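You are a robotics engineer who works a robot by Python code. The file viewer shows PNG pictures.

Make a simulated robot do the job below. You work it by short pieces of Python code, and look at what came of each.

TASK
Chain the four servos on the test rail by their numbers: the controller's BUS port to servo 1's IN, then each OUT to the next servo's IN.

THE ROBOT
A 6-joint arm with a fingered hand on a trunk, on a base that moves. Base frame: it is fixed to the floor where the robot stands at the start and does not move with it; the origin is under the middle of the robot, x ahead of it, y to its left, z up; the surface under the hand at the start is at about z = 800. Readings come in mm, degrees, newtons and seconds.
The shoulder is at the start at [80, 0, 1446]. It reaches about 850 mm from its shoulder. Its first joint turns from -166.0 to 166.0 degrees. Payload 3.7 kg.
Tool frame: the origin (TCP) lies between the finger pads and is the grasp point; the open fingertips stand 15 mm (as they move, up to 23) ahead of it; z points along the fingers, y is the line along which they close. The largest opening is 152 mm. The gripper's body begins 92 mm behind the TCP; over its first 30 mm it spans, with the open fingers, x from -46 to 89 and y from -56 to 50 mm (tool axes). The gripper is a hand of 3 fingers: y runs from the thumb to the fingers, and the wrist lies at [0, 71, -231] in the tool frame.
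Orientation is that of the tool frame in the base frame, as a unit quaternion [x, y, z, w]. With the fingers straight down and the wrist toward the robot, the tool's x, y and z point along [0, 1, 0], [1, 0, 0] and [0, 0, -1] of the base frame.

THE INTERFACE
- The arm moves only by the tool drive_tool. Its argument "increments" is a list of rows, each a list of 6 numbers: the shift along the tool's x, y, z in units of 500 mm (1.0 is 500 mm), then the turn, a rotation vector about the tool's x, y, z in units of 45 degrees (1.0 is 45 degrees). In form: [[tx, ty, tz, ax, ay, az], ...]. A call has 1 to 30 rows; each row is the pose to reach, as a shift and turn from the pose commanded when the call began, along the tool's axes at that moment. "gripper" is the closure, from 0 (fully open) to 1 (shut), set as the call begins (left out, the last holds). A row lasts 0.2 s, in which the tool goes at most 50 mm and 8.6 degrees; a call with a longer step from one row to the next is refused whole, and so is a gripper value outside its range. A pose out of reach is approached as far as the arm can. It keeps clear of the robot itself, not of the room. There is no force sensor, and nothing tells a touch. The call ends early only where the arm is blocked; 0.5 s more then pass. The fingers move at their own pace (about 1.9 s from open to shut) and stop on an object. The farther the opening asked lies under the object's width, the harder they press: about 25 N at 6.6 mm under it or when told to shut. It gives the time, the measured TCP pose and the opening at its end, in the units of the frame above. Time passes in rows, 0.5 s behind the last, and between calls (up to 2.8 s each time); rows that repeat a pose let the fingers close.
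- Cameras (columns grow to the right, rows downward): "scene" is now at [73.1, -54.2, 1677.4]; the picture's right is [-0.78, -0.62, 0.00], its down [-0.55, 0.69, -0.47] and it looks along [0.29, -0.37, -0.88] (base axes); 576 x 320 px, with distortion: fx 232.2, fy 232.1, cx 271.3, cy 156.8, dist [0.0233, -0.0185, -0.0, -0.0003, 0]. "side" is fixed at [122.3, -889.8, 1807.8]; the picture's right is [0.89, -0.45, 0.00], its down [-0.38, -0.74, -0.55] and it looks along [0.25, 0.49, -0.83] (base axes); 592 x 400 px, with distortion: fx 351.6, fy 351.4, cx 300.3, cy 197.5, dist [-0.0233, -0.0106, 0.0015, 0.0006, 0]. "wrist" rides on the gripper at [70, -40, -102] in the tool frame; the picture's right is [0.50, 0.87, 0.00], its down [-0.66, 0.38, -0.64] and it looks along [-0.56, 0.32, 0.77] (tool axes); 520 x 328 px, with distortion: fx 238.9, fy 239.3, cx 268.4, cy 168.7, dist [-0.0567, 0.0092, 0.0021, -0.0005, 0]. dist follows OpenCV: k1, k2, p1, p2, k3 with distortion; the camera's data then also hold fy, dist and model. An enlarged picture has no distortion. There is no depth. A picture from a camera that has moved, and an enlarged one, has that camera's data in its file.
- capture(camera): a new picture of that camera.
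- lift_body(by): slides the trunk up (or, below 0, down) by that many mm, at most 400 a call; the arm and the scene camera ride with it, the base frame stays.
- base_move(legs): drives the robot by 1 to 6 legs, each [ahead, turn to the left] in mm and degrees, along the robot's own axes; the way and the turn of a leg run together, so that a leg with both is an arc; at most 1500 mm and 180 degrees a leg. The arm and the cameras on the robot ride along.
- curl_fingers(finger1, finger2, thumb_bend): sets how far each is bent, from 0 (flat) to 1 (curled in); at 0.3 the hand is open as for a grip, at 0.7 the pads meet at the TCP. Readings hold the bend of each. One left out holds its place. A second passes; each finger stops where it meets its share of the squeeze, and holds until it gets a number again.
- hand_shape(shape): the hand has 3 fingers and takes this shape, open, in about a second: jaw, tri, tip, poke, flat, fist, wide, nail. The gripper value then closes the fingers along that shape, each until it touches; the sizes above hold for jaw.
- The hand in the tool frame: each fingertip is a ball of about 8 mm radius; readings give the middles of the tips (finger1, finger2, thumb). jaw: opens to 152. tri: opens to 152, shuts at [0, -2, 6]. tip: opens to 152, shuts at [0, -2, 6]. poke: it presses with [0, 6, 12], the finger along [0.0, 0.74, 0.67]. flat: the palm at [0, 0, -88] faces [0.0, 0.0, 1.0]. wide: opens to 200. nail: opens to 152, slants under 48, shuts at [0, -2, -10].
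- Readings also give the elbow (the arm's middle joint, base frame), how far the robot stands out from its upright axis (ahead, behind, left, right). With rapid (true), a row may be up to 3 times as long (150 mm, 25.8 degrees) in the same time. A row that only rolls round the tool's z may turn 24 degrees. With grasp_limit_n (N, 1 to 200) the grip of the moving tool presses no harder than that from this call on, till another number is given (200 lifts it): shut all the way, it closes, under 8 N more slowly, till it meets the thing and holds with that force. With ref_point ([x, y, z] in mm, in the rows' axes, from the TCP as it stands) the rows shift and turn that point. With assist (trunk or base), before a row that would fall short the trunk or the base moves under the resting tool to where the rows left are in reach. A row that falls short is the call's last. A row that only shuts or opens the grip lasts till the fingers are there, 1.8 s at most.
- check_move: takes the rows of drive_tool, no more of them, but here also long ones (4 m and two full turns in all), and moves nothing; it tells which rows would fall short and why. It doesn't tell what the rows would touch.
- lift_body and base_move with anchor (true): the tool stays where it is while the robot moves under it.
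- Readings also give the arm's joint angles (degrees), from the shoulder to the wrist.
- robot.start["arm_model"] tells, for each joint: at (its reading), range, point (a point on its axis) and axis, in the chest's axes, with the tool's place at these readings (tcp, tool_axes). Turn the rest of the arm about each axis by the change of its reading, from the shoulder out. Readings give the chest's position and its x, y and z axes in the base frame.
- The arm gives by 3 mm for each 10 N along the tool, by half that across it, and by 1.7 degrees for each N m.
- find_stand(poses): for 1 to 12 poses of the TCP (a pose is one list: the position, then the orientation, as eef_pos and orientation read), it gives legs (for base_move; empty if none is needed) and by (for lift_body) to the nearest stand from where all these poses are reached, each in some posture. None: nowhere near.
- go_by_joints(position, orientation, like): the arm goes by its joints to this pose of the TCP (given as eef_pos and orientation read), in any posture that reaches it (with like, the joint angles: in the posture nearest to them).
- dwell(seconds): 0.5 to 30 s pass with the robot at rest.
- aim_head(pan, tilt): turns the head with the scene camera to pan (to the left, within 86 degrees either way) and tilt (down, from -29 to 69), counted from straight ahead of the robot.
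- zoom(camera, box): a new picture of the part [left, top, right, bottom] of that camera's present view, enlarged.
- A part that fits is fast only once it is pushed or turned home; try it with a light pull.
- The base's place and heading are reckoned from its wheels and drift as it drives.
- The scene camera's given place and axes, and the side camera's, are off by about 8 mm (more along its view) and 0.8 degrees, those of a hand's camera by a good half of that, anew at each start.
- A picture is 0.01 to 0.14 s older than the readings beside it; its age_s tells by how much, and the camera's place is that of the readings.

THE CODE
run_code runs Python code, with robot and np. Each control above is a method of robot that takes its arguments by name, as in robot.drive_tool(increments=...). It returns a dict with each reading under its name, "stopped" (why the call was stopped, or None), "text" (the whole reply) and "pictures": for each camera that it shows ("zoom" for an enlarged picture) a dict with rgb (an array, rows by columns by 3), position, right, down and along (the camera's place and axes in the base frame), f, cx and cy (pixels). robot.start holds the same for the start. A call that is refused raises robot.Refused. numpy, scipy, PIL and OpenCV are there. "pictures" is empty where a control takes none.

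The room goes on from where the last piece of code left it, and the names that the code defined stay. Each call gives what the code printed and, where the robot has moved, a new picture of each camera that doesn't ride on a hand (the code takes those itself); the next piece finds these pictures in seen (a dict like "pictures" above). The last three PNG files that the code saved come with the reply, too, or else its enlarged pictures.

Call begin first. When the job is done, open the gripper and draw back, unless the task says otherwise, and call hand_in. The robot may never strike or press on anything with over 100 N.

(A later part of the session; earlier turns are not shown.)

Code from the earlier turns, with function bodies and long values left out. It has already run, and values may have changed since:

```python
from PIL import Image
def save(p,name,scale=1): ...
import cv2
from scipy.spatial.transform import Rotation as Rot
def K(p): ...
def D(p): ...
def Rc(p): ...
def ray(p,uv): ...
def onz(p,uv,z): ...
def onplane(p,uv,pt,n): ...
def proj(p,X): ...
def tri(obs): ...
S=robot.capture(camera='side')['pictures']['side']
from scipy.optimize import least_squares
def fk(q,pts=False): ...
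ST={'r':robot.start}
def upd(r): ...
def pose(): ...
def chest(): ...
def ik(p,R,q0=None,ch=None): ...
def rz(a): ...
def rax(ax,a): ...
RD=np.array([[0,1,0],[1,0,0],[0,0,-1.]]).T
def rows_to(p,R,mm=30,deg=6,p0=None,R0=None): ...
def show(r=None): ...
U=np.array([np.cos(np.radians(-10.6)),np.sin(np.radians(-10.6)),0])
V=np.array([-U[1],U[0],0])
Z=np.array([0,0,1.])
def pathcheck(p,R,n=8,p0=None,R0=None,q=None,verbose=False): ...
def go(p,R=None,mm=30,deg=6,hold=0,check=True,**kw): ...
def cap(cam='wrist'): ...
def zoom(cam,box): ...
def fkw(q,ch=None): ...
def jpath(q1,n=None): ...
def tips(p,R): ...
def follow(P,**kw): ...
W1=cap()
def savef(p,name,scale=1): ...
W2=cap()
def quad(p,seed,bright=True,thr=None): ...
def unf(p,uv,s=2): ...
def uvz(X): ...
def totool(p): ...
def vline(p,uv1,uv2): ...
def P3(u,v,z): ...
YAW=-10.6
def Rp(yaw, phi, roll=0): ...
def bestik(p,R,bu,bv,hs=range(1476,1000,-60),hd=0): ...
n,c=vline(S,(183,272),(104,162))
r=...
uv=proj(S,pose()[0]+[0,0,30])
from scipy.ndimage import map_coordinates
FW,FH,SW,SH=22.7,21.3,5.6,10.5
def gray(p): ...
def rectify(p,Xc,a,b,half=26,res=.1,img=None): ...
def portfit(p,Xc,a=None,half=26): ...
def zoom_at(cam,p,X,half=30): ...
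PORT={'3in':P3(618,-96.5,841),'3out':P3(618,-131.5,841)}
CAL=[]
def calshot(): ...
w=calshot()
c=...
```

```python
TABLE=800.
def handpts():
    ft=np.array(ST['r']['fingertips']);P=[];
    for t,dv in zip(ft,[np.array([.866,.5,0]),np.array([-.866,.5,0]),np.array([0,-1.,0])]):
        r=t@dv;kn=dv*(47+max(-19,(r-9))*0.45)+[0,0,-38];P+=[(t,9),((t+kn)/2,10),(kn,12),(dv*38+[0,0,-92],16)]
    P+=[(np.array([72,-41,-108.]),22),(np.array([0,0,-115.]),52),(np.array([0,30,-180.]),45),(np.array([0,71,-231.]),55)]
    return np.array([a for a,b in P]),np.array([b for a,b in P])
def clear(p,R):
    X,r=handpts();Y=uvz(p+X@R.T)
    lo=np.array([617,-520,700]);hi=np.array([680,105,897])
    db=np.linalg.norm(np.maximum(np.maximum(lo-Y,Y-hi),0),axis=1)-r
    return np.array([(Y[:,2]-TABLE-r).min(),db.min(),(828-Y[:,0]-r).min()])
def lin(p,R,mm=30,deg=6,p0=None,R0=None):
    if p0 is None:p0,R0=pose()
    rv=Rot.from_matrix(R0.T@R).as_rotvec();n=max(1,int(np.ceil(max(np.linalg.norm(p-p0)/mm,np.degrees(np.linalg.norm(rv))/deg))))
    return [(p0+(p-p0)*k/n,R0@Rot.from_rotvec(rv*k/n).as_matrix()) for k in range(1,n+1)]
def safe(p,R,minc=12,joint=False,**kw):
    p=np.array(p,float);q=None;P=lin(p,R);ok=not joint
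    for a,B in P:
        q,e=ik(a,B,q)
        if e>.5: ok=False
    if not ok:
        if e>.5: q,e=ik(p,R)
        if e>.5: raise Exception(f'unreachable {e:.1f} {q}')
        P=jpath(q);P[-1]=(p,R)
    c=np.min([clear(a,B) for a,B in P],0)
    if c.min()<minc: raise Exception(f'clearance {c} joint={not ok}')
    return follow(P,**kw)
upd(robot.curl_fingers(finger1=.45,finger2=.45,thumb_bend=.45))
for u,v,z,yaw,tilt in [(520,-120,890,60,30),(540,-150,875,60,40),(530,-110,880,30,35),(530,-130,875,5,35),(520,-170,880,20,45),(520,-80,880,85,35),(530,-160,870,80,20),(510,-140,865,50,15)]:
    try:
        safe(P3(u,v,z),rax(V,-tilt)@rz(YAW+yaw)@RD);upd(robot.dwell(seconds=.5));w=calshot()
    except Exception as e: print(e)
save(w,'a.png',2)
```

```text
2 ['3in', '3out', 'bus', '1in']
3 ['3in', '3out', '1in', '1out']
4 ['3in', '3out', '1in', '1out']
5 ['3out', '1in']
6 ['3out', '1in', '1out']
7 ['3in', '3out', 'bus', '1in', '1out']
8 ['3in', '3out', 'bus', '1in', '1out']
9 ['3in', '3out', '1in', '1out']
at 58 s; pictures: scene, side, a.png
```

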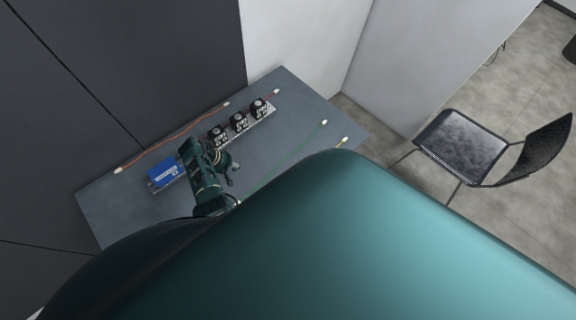

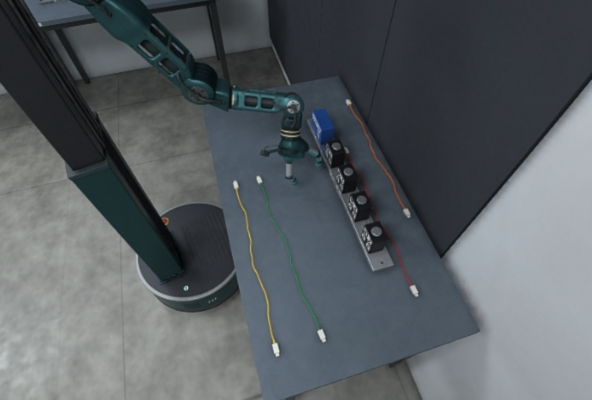

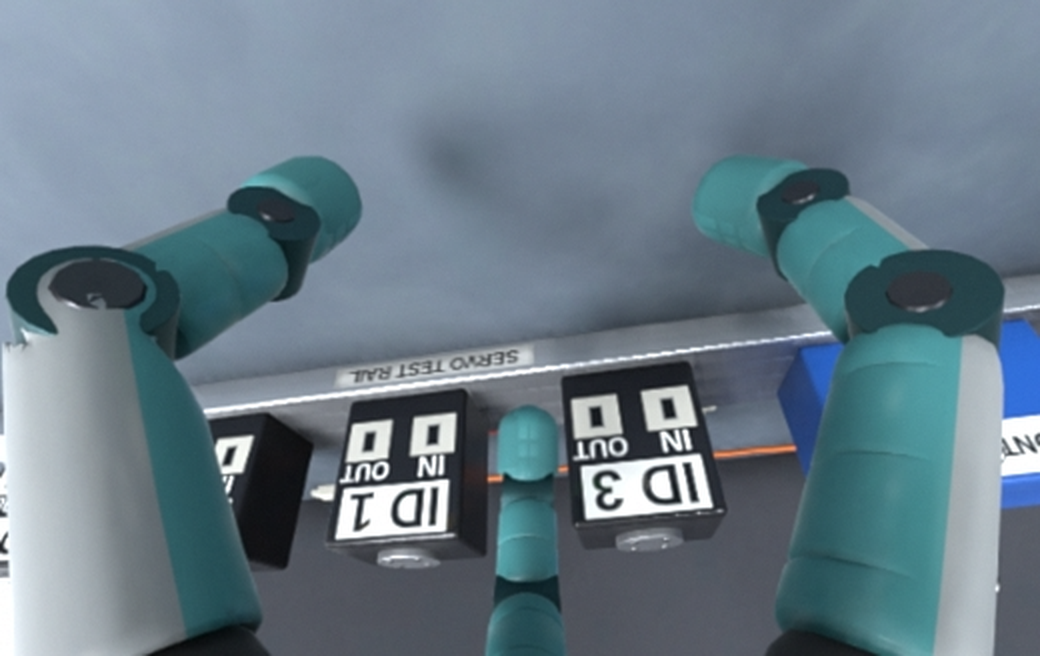

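```python
for w,o,r in CAL: t=totool(w);print(t['position'],np.round(t['along'],4))
keys=['bus','3in','3out','1in','1out']
SG=np.array([[-1,-1],[1,-1],[1,1],[-1,1]])/2
def corr(p,dx,extra=None):
    q=dict(p);R=Rc(p);pos=p['position']+R@dx[:3];R=R@Rot.from_rotvec(np.radians(dx[3:6])).as_matrix()
    if extra is not None:
        tc=p['tool'][0];E=Rot.from_rotvec(np.radians(extra[3:])).as_matrix();pos=tc+E@(pos-tc)+extra[:3];R=E@R
    q['position']=pos;q['right'],q['down'],q['along']=R.T;return q
def pin(p,X):
    Y=(np.array(X)-p['position'])@Rc(p);return Y[...,:2]/Y[...,2:]*p['f']+[p['cx'],p['cy']]
def res(x,sp=.5,sr=.1):
    dx=x[:6];u0,z0,yaw,fw,fh=x[6:11];vs=dict(zip(keys,x[11:16]));Vv=rz(yaw)@V;out=[]
    for i,(w,o,r) in enumerate(CAL):
        ex=x[16+6*i:22+6*i]
        for k,(z,c) in o.items():
            if i==0 and k=='bus':continue
            X=P3(u0,-100,z0)+(vs[k]+100)*Vv+SG[:,:1]*fw*Vv+SG[:,1:]*fh*Z
            out+=list(((pin(corr(z,dx,ex),X)-c)/z['f']*239/.05).ravel())
        out+=list(ex[:3]/sp)+list(ex[3:]/sr)
    return np.r_[out,dx[:3]/4,dx[3:]/.5]
x0=np.r_[np.zeros(6),618,841,0,FW,FH,[uvz(PORT[k])[1] for k in keys],np.zeros(6*len(CAL))]
s=least_squares(res,x0,loss='soft_l1');x=s.x
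cov=np.linalg.inv(s.jac.T@s.jac);print('dx',x[:6],'+-',np.sqrt(np.diag(cov))[:6]);print(x[6:16],np.sqrt(np.diag(cov))[6:16]);print(x[16:].reshape(-1,6));print(np.percentile(abs(s.fun),[50,90,99]))
```

```text
[  68.78  -40.08 -100.17] [-0.56  0.32  0.76]
[  69.38  -40.09 -101.05] [-0.56  0.32  0.77]
[ 70.32 -41.28 -99.61] [-0.56  0.32  0.77]
[  70.38  -40.1  -101.01] [-0.56  0.32  0.77]
[  70.52  -40.31 -101.84] [-0.56  0.32  0.77]
[  70.47  -42.47 -100.75] [-0.56  0.32  0.76]
[  70.2   -41.45 -102.02] [-0.56  0.32  0.77]
[  70.33  -39.93 -102.38] [-0.56  0.32  0.76]
[  69.87  -40.21 -102.11] [-0.56  0.32  0.77]
dx [ 2.21  0.68  3.6  -0.41  0.31 -0.18] +- [0.64 0.83 1.01 0.07 0.13 0.06]
[ 618.96  843.85    0.57   22.17   20.59    4.93  -92.34 -126.2  -206.68 -240.57] [1.02 1.11 0.14 0.12 0.12 1.   0.65 0.59 0.7  0.81]
[[-0.31 -0.47  0.06 -0.01 -0.01 -0.03]
 [-0.7   0.21  0.22  0.03 -0.    0.02]
 [-0.14 -0.03  0.57  0.01 -0.02 -0.08]
 [-0.51 -0.1   0.09 -0.09  0.   -0.04]
 [-0.14 -0.36 -0.17 -0.02 -0.03  0.04]
 [ 0.36  0.98  0.77 -0.02 -0.09  0.13]
 [ 0.44 -0.08 -0.17  0.   -0.01 -0.02]
 [ 1.2  -0.2  -0.5  -0.02  0.07 -0.06]
 [ 0.22  0.65 -1.17 -0.01  0.03  0.04]]
[0.43 1.17 2.1 ]
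at 58 s; pictures: none, as the robot has not moved
```

```python
DX=x[:6].copy()
ts=[totool(w) for w,o,r in CAL]
CN_p=np.mean([t['position'] for t in ts],0);CN_R=Rot.from_matrix([Rc(t) for t in ts]).mean().as_matrix();print(CN_p,CN_R)
CT_p=CN_p+CN_R@DX[:3];CT_R=CN_R@Rot.from_rotvec(np.radians(DX[3:])).as_matrix();print(CT_p)
def fix(p):
    a,B=p['tool'];R1=Rc(p)@CN_R.T;R=Rot.from_matrix([R1,B]).mean().as_matrix()
    t=(a+(p['position']-R@CN_p))/2
    q=dict(p);q['raw']=p;q['tool']=(t,R);q['position']=t+R@CT_p;q['right'],q['down'],q['along']=(R@CT_R).T;return q
def wcap(): return fix(cap('wrist'))
def wzoom(w,X,half=30):
    z=zoom_at('wrist',w,X,half);return None if z is None else fix(z)
Vv=rz(x[8])@V
PORT={k:P3(x[6],-100,x[7])+(x[11+i]+100)*Vv for i,k in enumerate(keys)}
YAW=-10.6+x[8];U=rz(YAW)@np.array([1.,0,0]);V=rz(YAW)@np.array([0,1.,0]);FW,FH=22.17,20.59
print({k:uvz(X) for k,X in PORT.items()})
safe(pose()[0]+[0,0,30],pose()[1])
safe(np.array([340,-175,880.]),Rp(80,15),joint=True);show()
w=wcap();save(w,'a.png',2)
```

```text
[  70.03  -40.66 -101.22] [[ 0.5  -0.66 -0.56]
 [ 0.87  0.38  0.32]
 [ 0.   -0.64  0.77]]
[ 68.68 -37.32 -98.9 ]
{'bus': array([617.93,  -1.24, 843.85]), '3in': array([617.93, -98.51, 843.85]), '3out': array([ 617.93, -132.38,  843.85]), '1in': array([ 617.93, -212.85,  843.85]), '1out': array([ 617.93, -246.75,  843.85])}
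err [-1.2 -1.2 -4.2] time_s: 60.6
eef_pos: [338.8, -176.2, 875.8]
orientation: [0.171, 0.977, 0.128, 0.024]
opening: 82.3
shape: fingers
bend: [0.45, 0.45, 0.44]
fingertips: [[48.4, 28.3, 6.9], [-47.8, 27.6, 6.7], [0.4, -55.4, 5.6]]
joint angles: [32.6, 2.1, 0.0, 91.7, -24.3, -88.0, -103.0]
elbow: [120.9, -23.5, 1135.5]
t 60.6 pos [338.8, -176.2, 875.8] q [0.171, 0.977, 0.128, 0.024] open 82.3 J [32.6, 2.1, 0.0, 91.7, -24.3, -88.0, -103.0] chest [-0.5, 0.7, 1476.3]
at 61 s; pictures: scene, side, a.png
```

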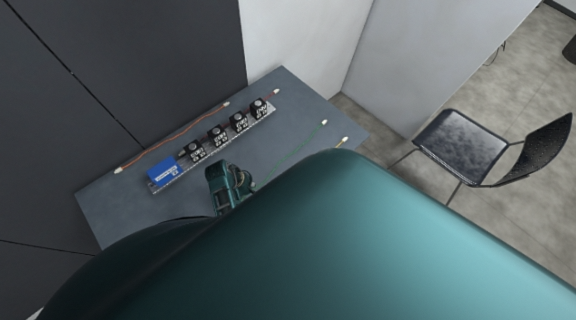

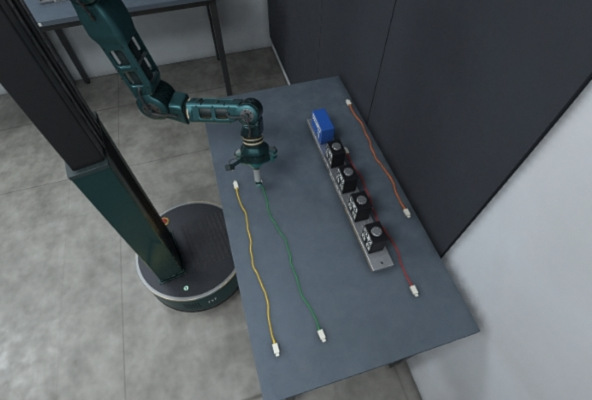

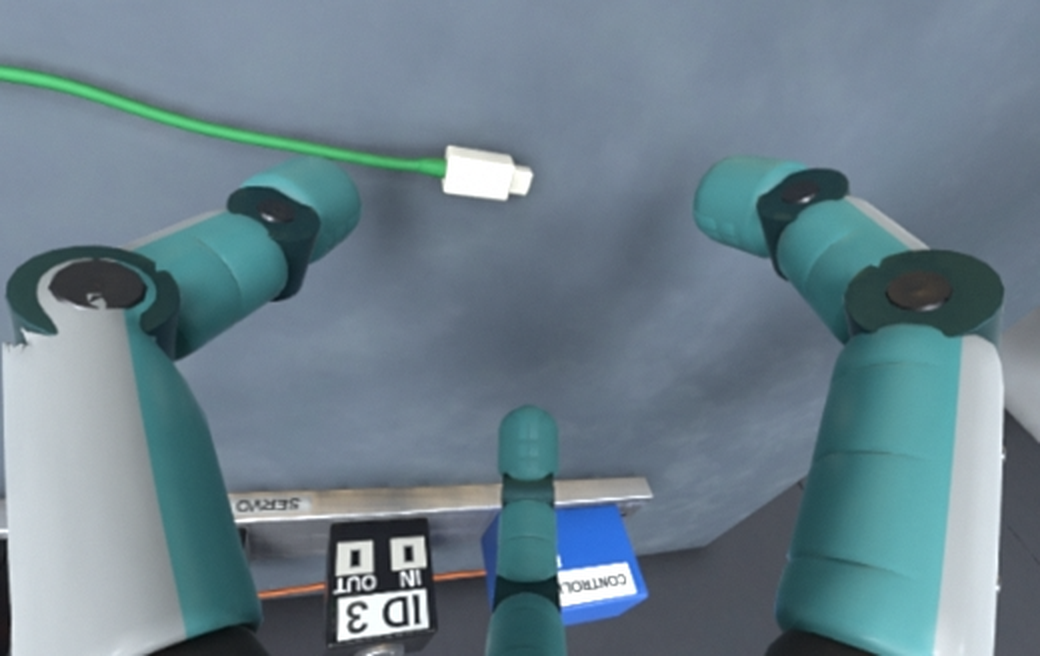

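```python
print(robot.check_move(increments=[[0]*6])['text']);print(tips(*pose()))
upd(robot.dwell(seconds=1));show()
w=wcap();G1=onz(w,(243,87),808);print(G1)
PV=[wzoom(w,G1,24)];save(PV[-1],'a.png',2)
safe(G1+np.array([0,5,55.]),Rp(130,0)@rax([0,1,0],0));upd(robot.dwell(seconds=.5));w=wcap();PV.append(wzoom(w,G1,24));save(PV[-1],'b.png',2)
safe(G1+np.array([0,0,55.]),Rp(40,35));upd(robot.dwell(seconds=.5));w=wcap();PV.append(wzoom(w,G1,24));save(PV[-1],'c.png',2)
```

```text
every row is in reach
fingertips at the last pose, as now bent (base frame): [[305.0, -133.0, 881.0], [396.0, -166.0, 883.0], [324.0, -226.0, 861.0]]
[[ 303.18 -132.36  876.29]
 [ 393.4  -165.75  876.6 ]
 [ 320.77 -225.06  856.09]]
t 61.6 pos [339.3, -176.4, 875.7] q [0.173, 0.976, 0.129, 0.023] open 82.3 J [32.6, 2.1, 0.0, 91.7, -24.4, -88.2, -102.9] chest [0.1, -0.0, 1474.7]
[ 335.07 -176.55  808.  ]
err [3.03 0.35 3.8 ] time_s: 63.7
eef_pos: [338.1, -171.2, 866.8]
orientation: [-0.259, 0.966, -0.003, 0.0]
opening: 82.3
shape: fingers
bend: [0.45, 0.45, 0.44]
fingertips: [[48.4, 28.3, 6.9], [-47.8, 27.6, 6.7], [0.4, -55.4, 5.6]]
joint angles: [26.2, -8.1, 0.0, 98.1, -25.2, -57.6, -138.8]
elbow: [66.7, 5.5, 1130.9]
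j
at 68 s; pictures: scene, side, a.png, b.png, c.png
```

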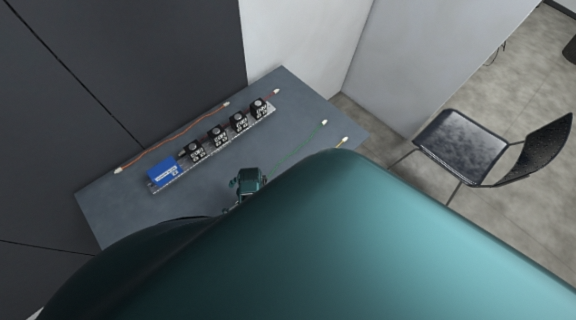

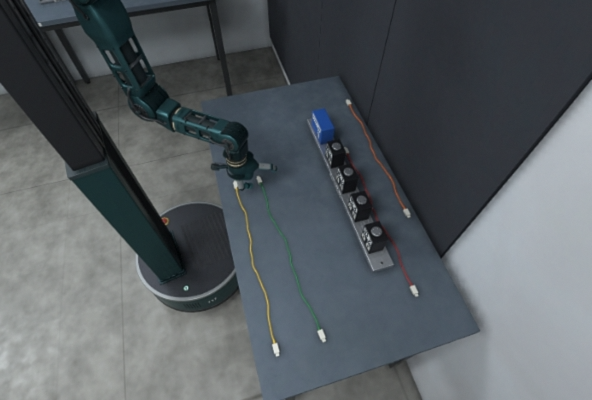

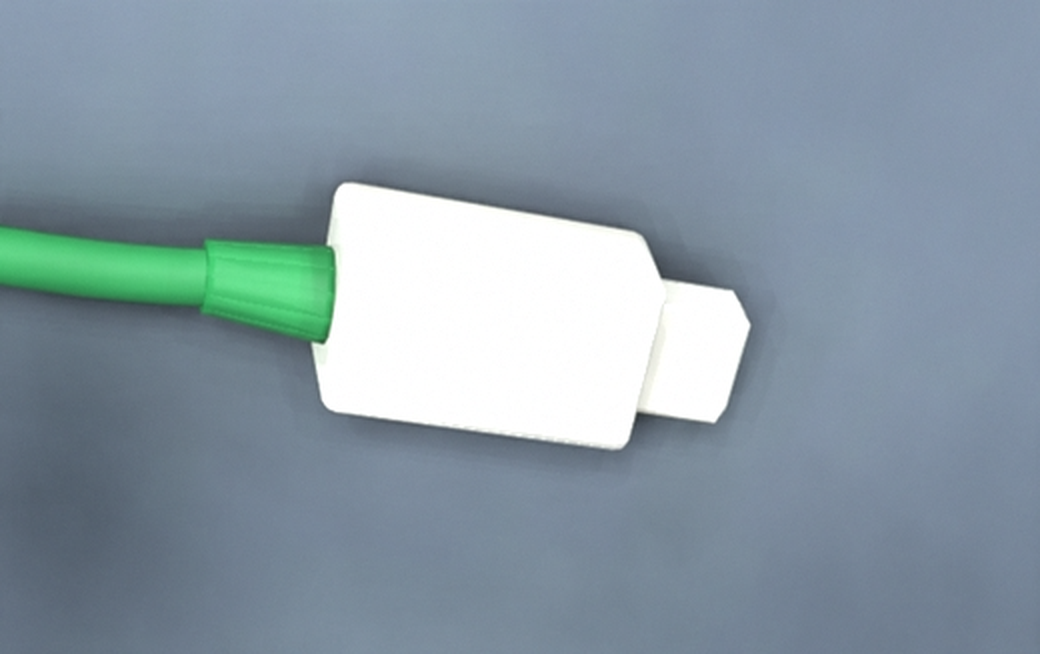

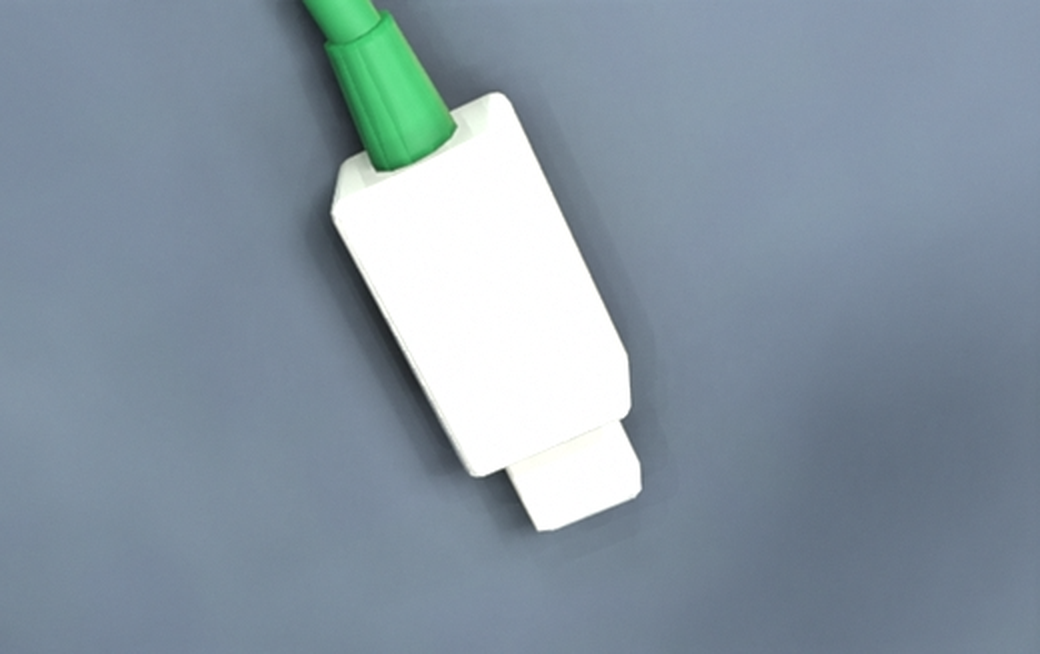

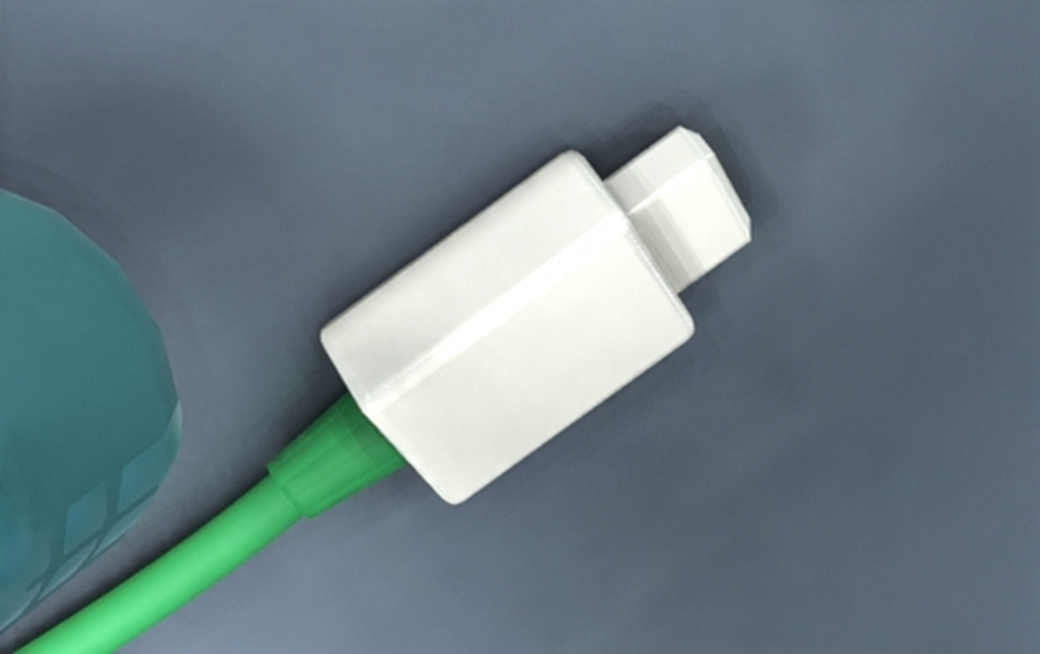

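```python
from scipy.spatial import ConvexHull
# plug frame: x = nose direction, y = width, z = thickness; origin = middle of the body
_d=np.array([[1,0,0],[0,1,0],[0,0,1],[1,1,0],[1,0,1],[0,1,1],[1,1,1]],float);_d/=np.linalg.norm(_d,axis=1)[:,None]
_s=np.array([[a,b,c] for a in(-1,1) for b in(-1,1) for c in(-1,1)],float)
def plugverts(dm):
    L,W,T,l,w,t,r,ch=dm
    B=(_s[:,None]*(np.array([L,W,T])/2-r+r*_d[None])).reshape(-1,3)
    Tg=[[x,a*(w/2-c),b*(t/2-c)] for x,c in((L/2-1,0),(L/2+l-ch*1.5,0),(L/2+l,ch)) for a in(-1,1) for b in(-1,1)]
    return B,np.array(Tg)
def sdist(p,c,R,dm,pts):
    o=[]
    for Vx in plugverts(dm):
        h=ConvexHull(pin(p,c+Vx@R.T)).equations;o.append((pts@h[:,:2].T+h[:,2]).max(1))
    return np.minimum(*o)
def sat(rgb): rgb=rgb.astype(float);return (rgb.max(-1)-rgb.min(-1))/(rgb.max(-1)+1)
def outline(p,seed=None,thr=None,step=3):
    rgb=cv2.GaussianBlur(p['rgb'].astype(np.float32),(0,0),1.);mn=rgb.min(2);st=sat(rgb)
    if thr is None: thr=(np.percentile(mn,99)+np.median(mn))/2-5
    m=((mn>thr)&(st<.22)).astype('uint8');m=cv2.morphologyEx(m,cv2.MORPH_OPEN,np.ones((3,3)))
    n,lab,stt,cen=cv2.connectedComponentsWithStats(m)
    l=1+stt[1:,4].argmax() if seed is None else 1+np.argmin([np.linalg.norm(cen[i]-seed)+(1e4 if stt[i,4]<300 else 0) for i in range(1,n)])
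    m=(lab==l).astype('uint8');cs,_=cv2.findContours(cv2.resize(cv2.GaussianBlur(m*255,(0,0),1),None,fx=3,fy=3,interpolation=cv2.INTER_LINEAR).__gt__(127).astype('uint8'),cv2.RETR_EXTERNAL,cv2.CHAIN_APPROX_NONE)
    c=(max(cs,key=len)[:,0]+.5)/3-.5;c=c[::step*3]
    occ=cv2.dilate((st>.36).astype('uint8'),np.ones((9,9)));h,w=m.shape
    ci=np.clip(np.round(c).astype(int),0,[w-1,h-1]);ok=(occ[ci[:,1],ci[:,0]]==0)&(c[:,0]>2)&(c[:,1]>2)&(c[:,0]<w-3)&(c[:,1]<h-3)
    return c[ok],m
def drawplug(p,c,R,dm,pts=None,name='a.png',s=2,extra=None,flip=False):
    im=cv2.resize(p['rgb'].astype('uint8'),None,fx=s,fy=s,interpolation=cv2.INTER_CUBIC)
    for Vx in plugverts(dm):
        uv=proj(p,c+Vx@R.T);h=uv[ConvexHull(uv).vertices];cv2.polylines(im,[np.round(((h+.5)*s-.5)*16).astype(np.int32)],True,(255,0,0),1,cv2.LINE_AA,4)
    if pts is not None:
        for q in pts: cv2.circle(im,tuple(np.round((q+.5)*s-.5).astype(int)),1,(0,0,255),-1)
    for X in (extra or []):
        uv=proj(p,X);cv2.polylines(im,[np.round(((uv+.5)*s-.5)*16).astype(np.int32)],True,(255,160,0),1,cv2.LINE_AA,4)
    Image.fromarray(im[::-1,::-1] if flip else im).save(name)
OL=[outline(p)[0] for p in PV]
def f(x):
    c=x[:3];R=rz(x[3]);dm=x[4:12];o=[]
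    for i,p in enumerate(PV):
        e=x[12+3*i:15+3*i];d=np.linalg.norm(c-p['position'])
        o+=list(sdist(p,c+e,R,dm,OL[i])*d/p['f']/.1)+list(e/.6)
    return np.array(o)
s=least_squares(f,np.r_[G1,75,28,16,12,9,10,5,1,.6,np.zeros(9)],loss='soft_l1',diff_step=None);x=s.x;print(x[:4],x[4:12],x[12:],np.percentile(abs(s.fun),[50,90]))
DM=x[4:12].copy();G1=x[:3].copy();G1yaw=x[3]
drawplug(PV[2],x[:3]+x[18:21],rz(x[3]),DM,OL[2],'a.png');drawplug(PV[1],x[:3]+x[15:18],rz(x[3]),DM,OL[1],'b.png')
```

```text
[ 335.83 -178.99  806.45   84.67] [23.3  13.58  9.2   7.81  8.75  3.97  0.94  0.67] [-0.37 -0.05  0.09  0.43 -0.69 -0.5   0.08  1.23  0.07] [0.34 0.91]
at 68 s; pictures: a.png, b.png
```

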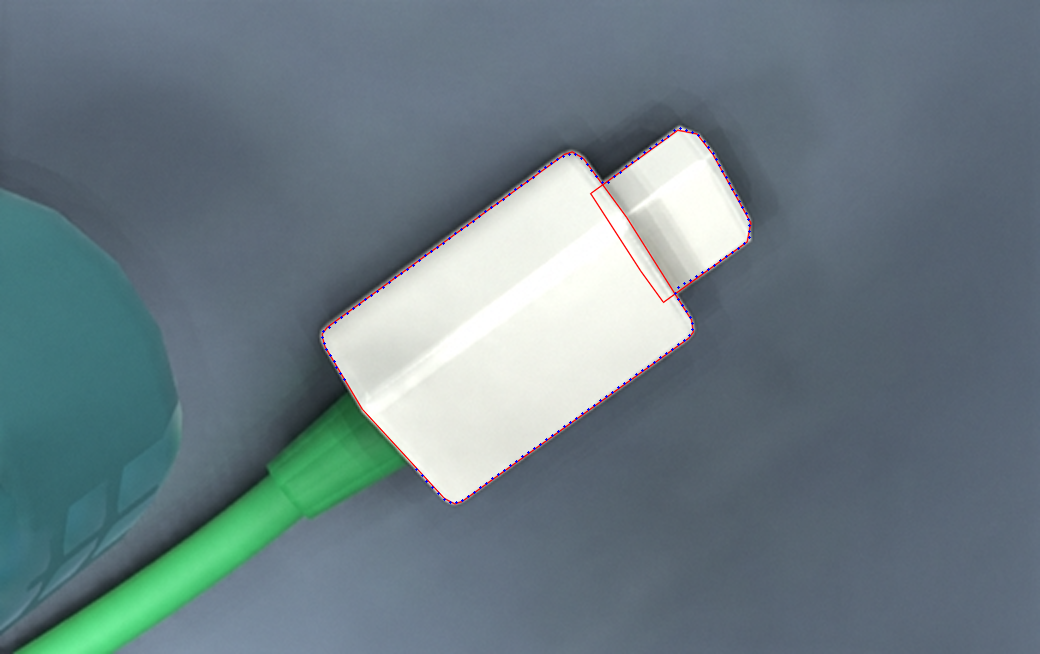

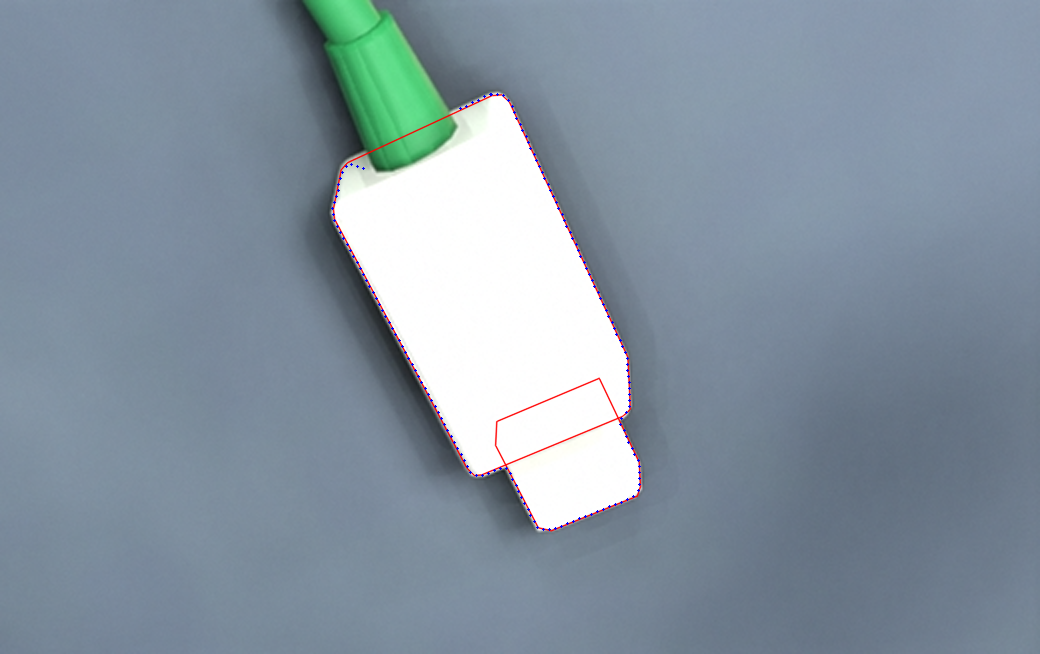

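```python
DM=np.array([23.5,13.75,9.35,7.85,8.9,4.1,.95,.67]);TABLE=801.3
def Rplug(yaw,up): return rz(yaw)@(rax([1,0,0],90) if up else np.eye(3))
def locate(X0,yaw0=None,up=None,w=None,name=None,zs=.6,half=26):
    w=w or wcap();z=wzoom(w,X0,half);pts,m=outline(z,proj(z,X0));best=[]
    ys,xs=np.nonzero(m);cen=np.array([xs.mean(),ys.mean()])
    for u_ in ([False,True] if up is None else [up]):
        h=TABLE+(DM[1] if u_ else DM[2])/2;c0=onz(z,cen,h);d=np.linalg.norm(c0-z['position'])
        for y0 in (np.arange(0,360,45) if yaw0 is None else [yaw0]):
            f=lambda x: np.r_[sdist(z,x[:3],Rplug(x[3],u_),DM,pts)*d/z['f']/.1/3,(x[2]-h)/zs]
            s=least_squares(f,np.r_[c0,y0],loss='soft_l1',max_nfev=40);best.append((s.cost/len(pts),u_,s.x))
    best.sort(key=lambda b:b[0]);cst,u_,x=best[0]
    if name: drawplug(z,x[:3],Rplug(x[3],u_),DM,pts,name)
    yaw=(x[3]+180)%360-180
    print('plug',uvz(x[:3]),'yaw(table)',round(yaw-YAW,1),'up' if u_ else 'flat','cost',[(round(b[0],3),b[1]) for b in best[:3]],len(pts))
    return dict(c=x[:3],yaw=yaw,up=u_,R=Rplug(x[3],u_),tool=z['tool'],cost=cst)
def rel(path,mm=10,deg=4,hold=2,**kw):
    # path: list of world shifts (cumulative), or (shift,Rworld) pairs; turns are about the TCP
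    R0=pose()[1];rows=[];a=np.zeros(3);ra=np.zeros(3)
    for it in path:
        if isinstance(it,tuple): b=R0.T@it[0];rb=np.degrees(Rot.from_matrix(R0.T@it[1]@R0).as_rotvec())
        else: b=R0.T@np.array(it,float);rb=ra
        n=max(1,int(np.ceil(max(np.linalg.norm(b-a)/mm,np.linalg.norm(rb-ra)/deg))))
        rows+=[list(np.r_[(a+(b-a)*k/n)/500,(ra+(rb-ra)*k/n)/45]) for k in range(1,n+1)];a,ra=b,rb
    assert len(rows)<=30,len(rows)
    rows+=[rows[-1]]*min(hold,30-len(rows))
    return upd(robot.drive_tool(increments=rows,**kw))
def tipat(b,i): r=9+(0.7-b)*186-(0 if b>0.69 else 0);return np.array([(.866 if i==0 else -.866)*r,.5*r,6])
def curl(f1=None,f2=None,th=None):
    kw={k:v for k,v in dict(finger1=f1,finger2=f2,thumb_bend=th).items() if v is not None}
    r=upd(robot.curl_fingers(**kw));return r
curl(.55,.55,.7);curl(th=1.0);curl(th=1.0);r=curl(.6,.6);print(r['fingertips'])
PHI=25
R=Rp(G1yaw-YAW,PHI);F2=np.array([-24.2,14.2,6.]);F1=F2*[-1,1,1]
nose=rz(G1yaw)@[1,0,0];left=rz(G1yaw)@[0,1,0]
safe(G1-left*5+Z*35-R@F2,R);upd(robot.dwell(seconds=.5));show()
w=wcap();save(w,'a.png',2);PL=locate(G1,G1yaw,w=w,name='b.png')
```

```text
[[24.3, 13.8, 6.9], [-23.2, 13.4, 6.7], [-0.2, 29.9, -40.8]]
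t 75.6 pos [316.1, -191.6, 840.7] q [0.044, 0.975, 0.216, 0.012] open 39.3 J [44.1, 5.3, 0.0, 79.5, -11.9, -75.3, -126.8] chest [0.2, -0.0, 1474.7]
plug [ 362.35 -116.57  804.07] yaw(table) 94.8 flat cost [(np.float64(0.031), False), (np.float64(1.001), True)] 139
at 76 s; pictures: scene, side, a.png, b.png
```

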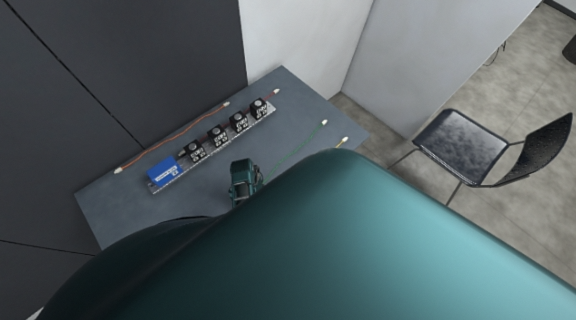

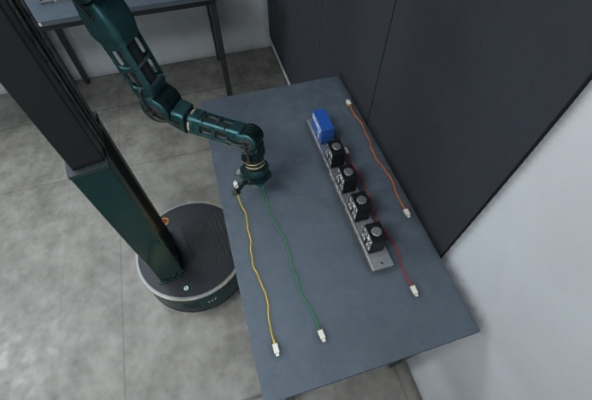

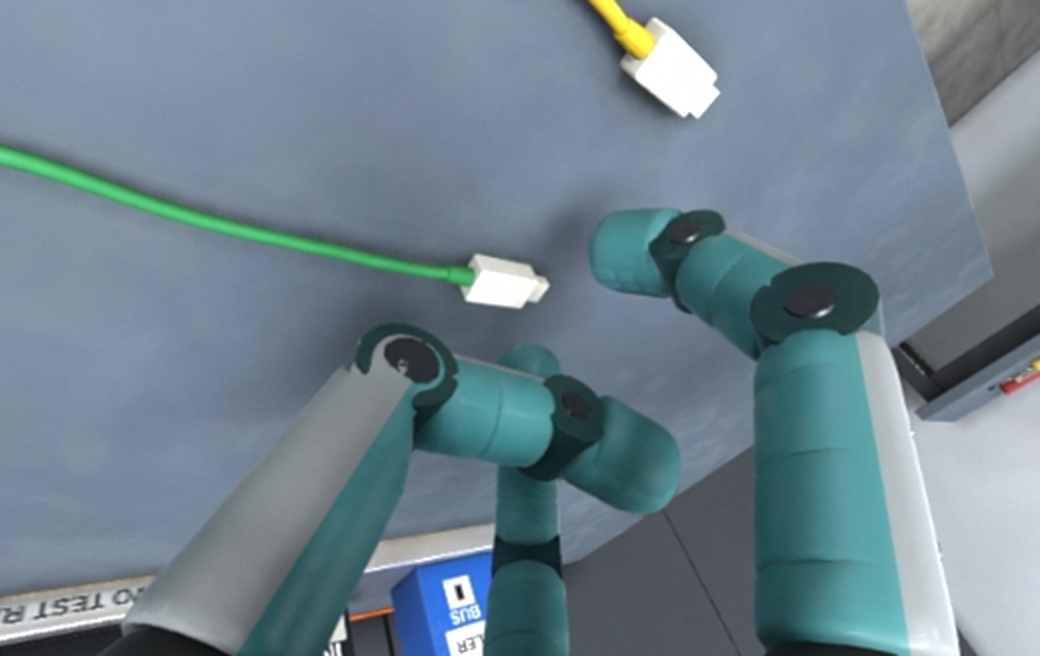

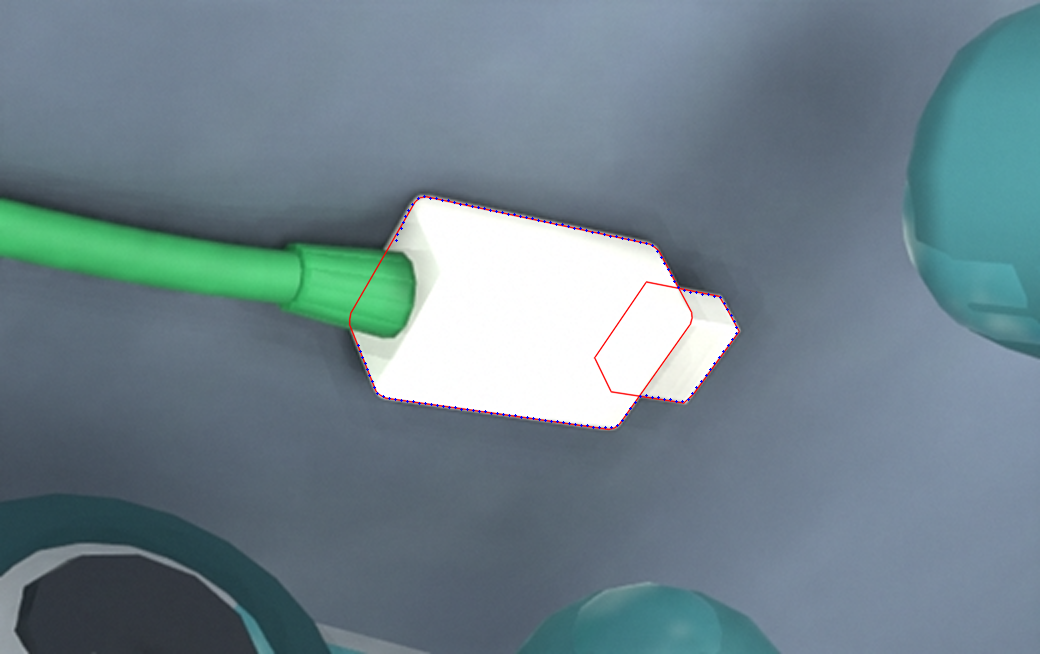

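```python
_outline0=outline
def outline(p,seed=None,thr=None,step=3):
    c,m=_outline0(p,seed,thr,step)
    mb=cv2.GaussianBlur(m.astype(np.float32),(0,0),2.5);gy,gx=np.gradient(mb)
    n=-np.stack([map_coordinates(gx,c.T[::-1],order=1),map_coordinates(gy,c.T[::-1],order=1)],1);n/=np.linalg.norm(n,axis=1)[:,None]+1e-9
    g=cv2.GaussianBlur(p['rgb'][...,0].astype(np.float32),(0,0),.6);ks=np.arange(-3,5.01,.25);out=[]
    for a,b in zip(c,n):
        x=a+ks[:,None]*b;pr=map_coordinates(g,x.T[::-1],order=1,mode='nearest');d=-np.diff(pr)
        if pr[0]-pr[-1]<35: continue
        w=np.clip(d-d.max()*.4,0,None);out.append(w@((x[1:]+x[:-1])/2)/w.sum())
    return np.array(out),m
PV.append(wzoom(w,G1,26));OL=[outline(p)[0] for p in PV];nv=len(PV)
def f(x):
    c=x[:3];R=rz(x[3]);dm=x[4:12];o=[]
    for i,p in enumerate(PV):
        e=x[12+3*i:15+3*i];d=np.linalg.norm(c-p['position'])
        o+=list(sdist(p,c+e,R,dm,OL[i])*d/p['f']/.15)+list(e/.6)
    return np.array(o)
s=least_squares(f,np.r_[G1,G1yaw,DM,np.zeros(3*nv)],loss='soft_l1');x=s.x;print(uvz(x[:3]),x[3],x[4:12],x[12:],np.percentile(abs(s.fun),[50,90]))
```

```text
[ 362.46 -117.13  804.78] 84.67120103768154 [23.69 13.83  9.56  7.85  8.98  4.1   1.04  0.7 ] [-0.17 -0.25  0.06  0.1  -0.79 -0.17  0.34  0.56  0.66 -0.2   0.37 -0.56] [0.17 0.37]
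at 76 s; pictures: 176_zoom.png
```

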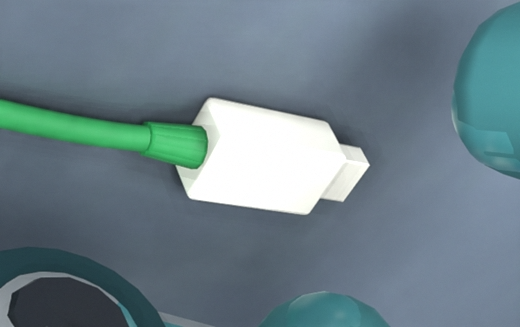

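```python
DM=x[4:12].copy();TABLE=800.
F2=np.array([-23.8,13.8,6.3])
PL=locate(G1,G1yaw,False);tp,tR=PL['tool'];left=rz(PL['yaw'])@[0,1,0];nose=rz(PL['yaw'])@[1,0,0]
tgt=PL['c']-left*(DM[1]/2-2.0)+Z*(DM[2]/2+8+4)
d=tgt-(tp+tR@F2);print(d)
r=rel([d*[1,1,0],d]);show();print(r['fingertips'])
w=wcap();PL=locate(G1,G1yaw,False,w=w,name='a.png');tp,tR=PL['tool'];print('ball in plug frame',PL['R'].T@(tp+tR@F2-PL['c']))
save(zoom_at('side',S,G1,40),'b.png',2)
```

```text
plug [ 362.17 -116.84  804.28] yaw(table) 94.8 flat cost [(np.float64(0.006), False)] 140
[ -0.2    0.69 -20.31]
t 76.8 pos [315.5, -191.6, 821.6] q [0.044, 0.975, 0.215, 0.013] open 39.3 J [44.3, 6.0, 0.0, 73.8, -12.1, -70.4, -125.9] chest [-0.4, 0.4, 1474.7]
[[24.3, 13.8, 6.9], [-23.2, 13.4, 6.7], [-0.2, 29.9, -40.8]]
plug [ 363.25 -116.34  804.26] yaw(table) 95.0 flat cost [(np.float64(1.153), False)] 117
ball in plug frame [-0.64 -2.93 17.17]
at 77 s; pictures: scene, side, a.png, b.png
```

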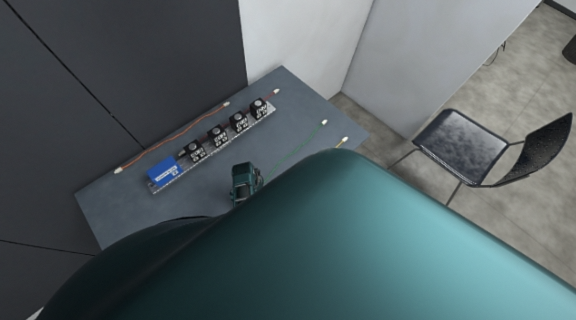

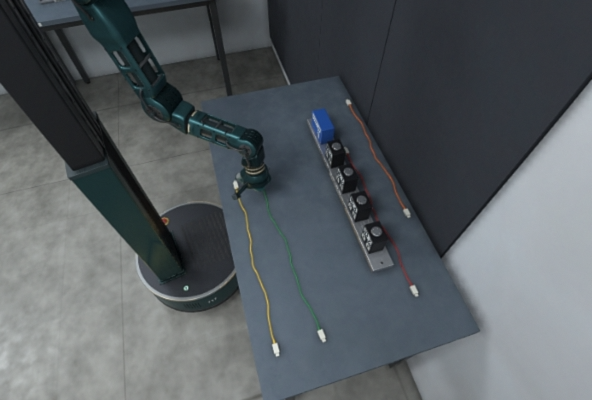

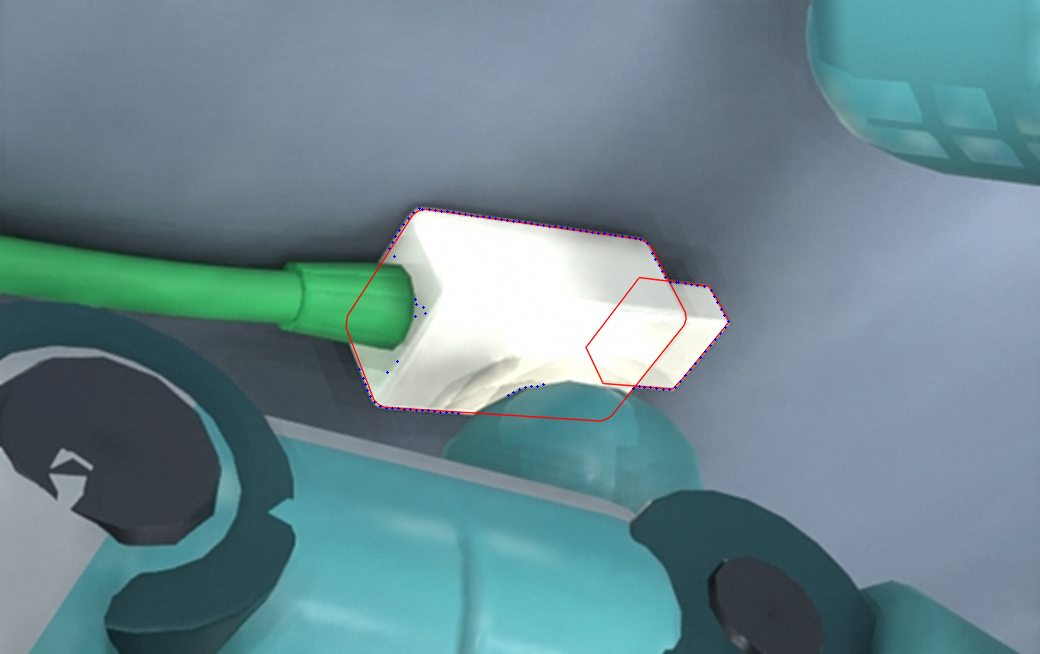

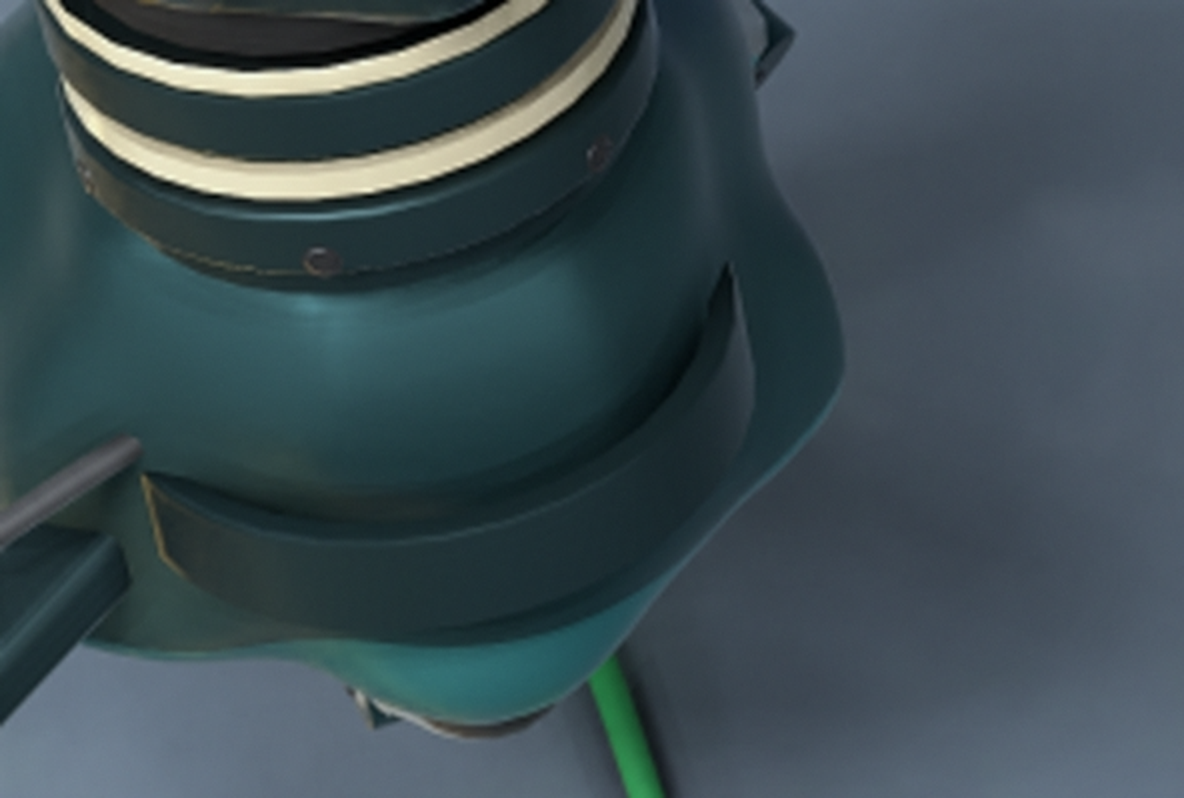

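```python
def fitplug(z,c0,R0,pts,prior=None,scale=.15):
    d=np.linalg.norm(c0-z['position'])
    def f(x):
        R=Rot.from_rotvec(np.radians(x[3:])).as_matrix()@R0;r=sdist(z,c0+x[:3],R,DM,pts)*d/z['f']/scale
        r=np.sign(r)*np.sqrt(np.log1p(r*r))
        return np.r_[r,prior(c0+x[:3],R,x) if prior else []]
    s=least_squares(f,np.zeros(6),max_nfev=60);x=s.x
    return c0+x[:3],Rot.from_rotvec(np.radians(x[3:])).as_matrix()@R0,s
def relplug(PL):
    w=wcap();z=wzoom(w,PL['c'],26);pts,m=outline(z,proj(z,PL['c']))
    c,R,s=fitplug(z,PL['c'],PL['R'],pts,lambda c,R,x:np.r_[x[3:5]/.1,x[:3]/5],.5)
    c,R,s=fitplug(z,c,PL['R'],pts,lambda c,R,x:np.r_[x[3:5]/.1,x[:3]/5])
    tp,tR=z['tool'];return PL['R'].T@(tp+tR@F2-c),PL['R'].T@(tp+tR@F2-PL['c'])
rel([Z*5]);cum=np.zeros(3);b0=None
for mv in [(0,0,0),(0,-1,0),(0,-1,0),(0,-1,0),(0,1,0),(0,1,0),(0,0,1),(0,0,1),(0,0,-1),(0,0,-1),(1,0,0),(1,0,0),(-1,0,0),(-1,0,0)]:
    rel([PL['R']@np.array(mv,float)]);cum+=mv;a,b=relplug(PL)
    if b0 is None:b0=(a,b)
    print(cum,'vision',a-b0[0],'reading',b-b0[1])
print(b0)
```

```text
[0. 0. 0.] vision [0. 0. 0.] reading [0. 0. 0.]
[ 0. -1.  0.] vision [ 0.62 -0.82 -0.13] reading [ 0.54 -0.81  0.23]
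[ 0. -2.  0.] vision [-0.26 -1.55 -0.16] reading [-0.42 -1.18 -0.02]
[ 0. -3.  0.] vision [-1.03 -2.27 -0.31] reading [-1.25 -1.38  0.15]
[ 0. -2.  0.] vision [-0.34 -2.87 -0.28] reading [-0.78 -2.49 -0.37]
[ 0. -1.  0.] vision [-0.4  -1.56 -0.24] reading [0.04 0.21 0.49]
[ 0. -1.  1.] vision [-0.49 -1.63  0.62] reading [-0.63 -1.18  1.72]
[ 0. -1.  2.] vision [-0.4  -1.44  1.51] reading [-0.63 -0.29  2.3 ]
[ 0. -1.  1.] vision [-0.44 -1.51  1.48] reading [-0.72 -0.35  2.3 ]
[ 0. -1.  0.] vision [-0.55 -1.58  0.43] reading [-0.37 -1.81  1.21]
[ 1. -1.  0.] vision [ 1.5  -1.73  0.47] reading [ 1.23 -1.19  1.16]
[ 2. -1.  0.] vision [ 2.19 -2.4   0.31] reading [ 2.15 -1.85  1.27]
[ 1. -1.  0.] vision [ 1.31 -1.84  0.33] reading [ 1.83 -1.21  0.6 ]
[ 0. -1.  0.] vision [-0.13 -1.84  0.16] reading [ 0.57 -1.43  0.86]
(array([-0.08, -3.26, 21.62]), array([-0.92, -2.76, 20.83]))
at 87 s; pictures: scene, side, 220_zoom.png, 223_zoom.png, 226_zoom.png
```

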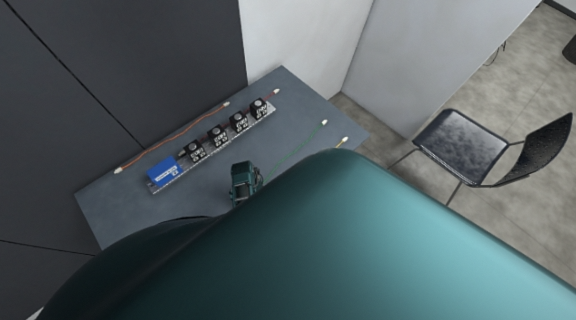

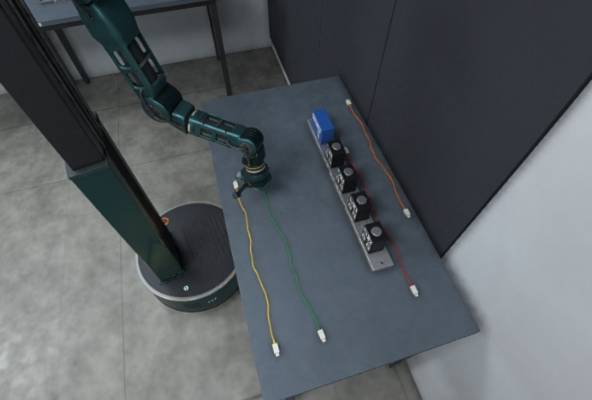

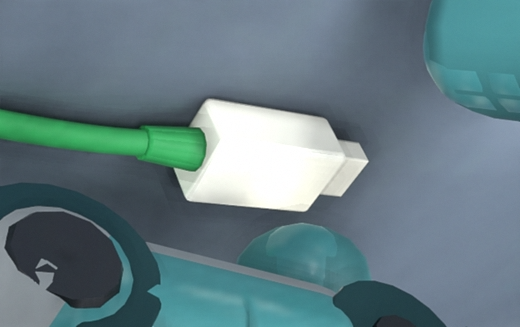

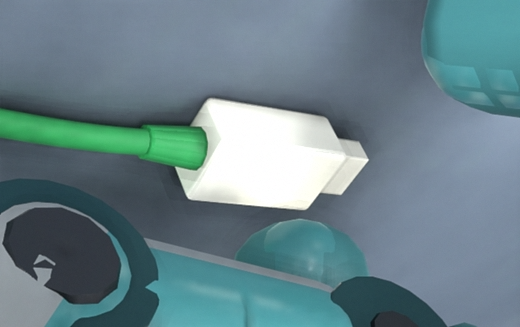

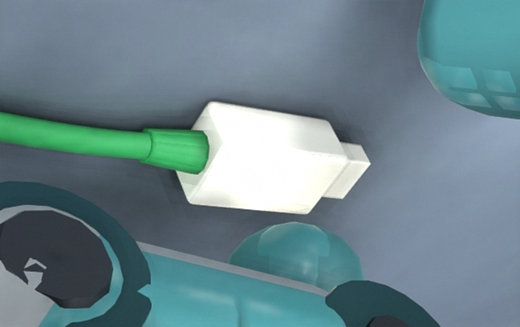

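```python
for dz in [6,1,1,1,1]:
    r=rel([-Z*dz]);a,b=relplug(PL);print(dz,a,b,r['fingertips'][1],r['bend'])
w=wcap();save(wzoom(w,PL['c'],26),'a.png',2)
```

```text
6 [ 0.25 -4.75 16.73] [-1.43 -4.28 16.2 ] [-23.2, 13.4, 6.7] [0.6, 0.6, 1.0]
1 [ 0.21 -4.79 16.69] [-1.36 -4.84 16.83] [-23.0, 14.1, 6.2] [0.6, 0.6, 1.0]
1 [-13.27   4.96  25.13] [-0.88 -4.62 16.77] [-25.5, 13.7, 4.9] [0.6, 0.59, 1.0]
1 [ 0.31 -6.83 16.73] [-1.33 -5.79 16.13] [-20.7, 11.9, 5.9] [0.6, 0.62, 1.0]
1 [  5.14 -13.78  12.63] [-1.11 -3.59 12.35] [-28.6, 16.3, 7.9] [0.6, 0.57, 1.0]
at 94 s; pictures: scene, side, a.png
```

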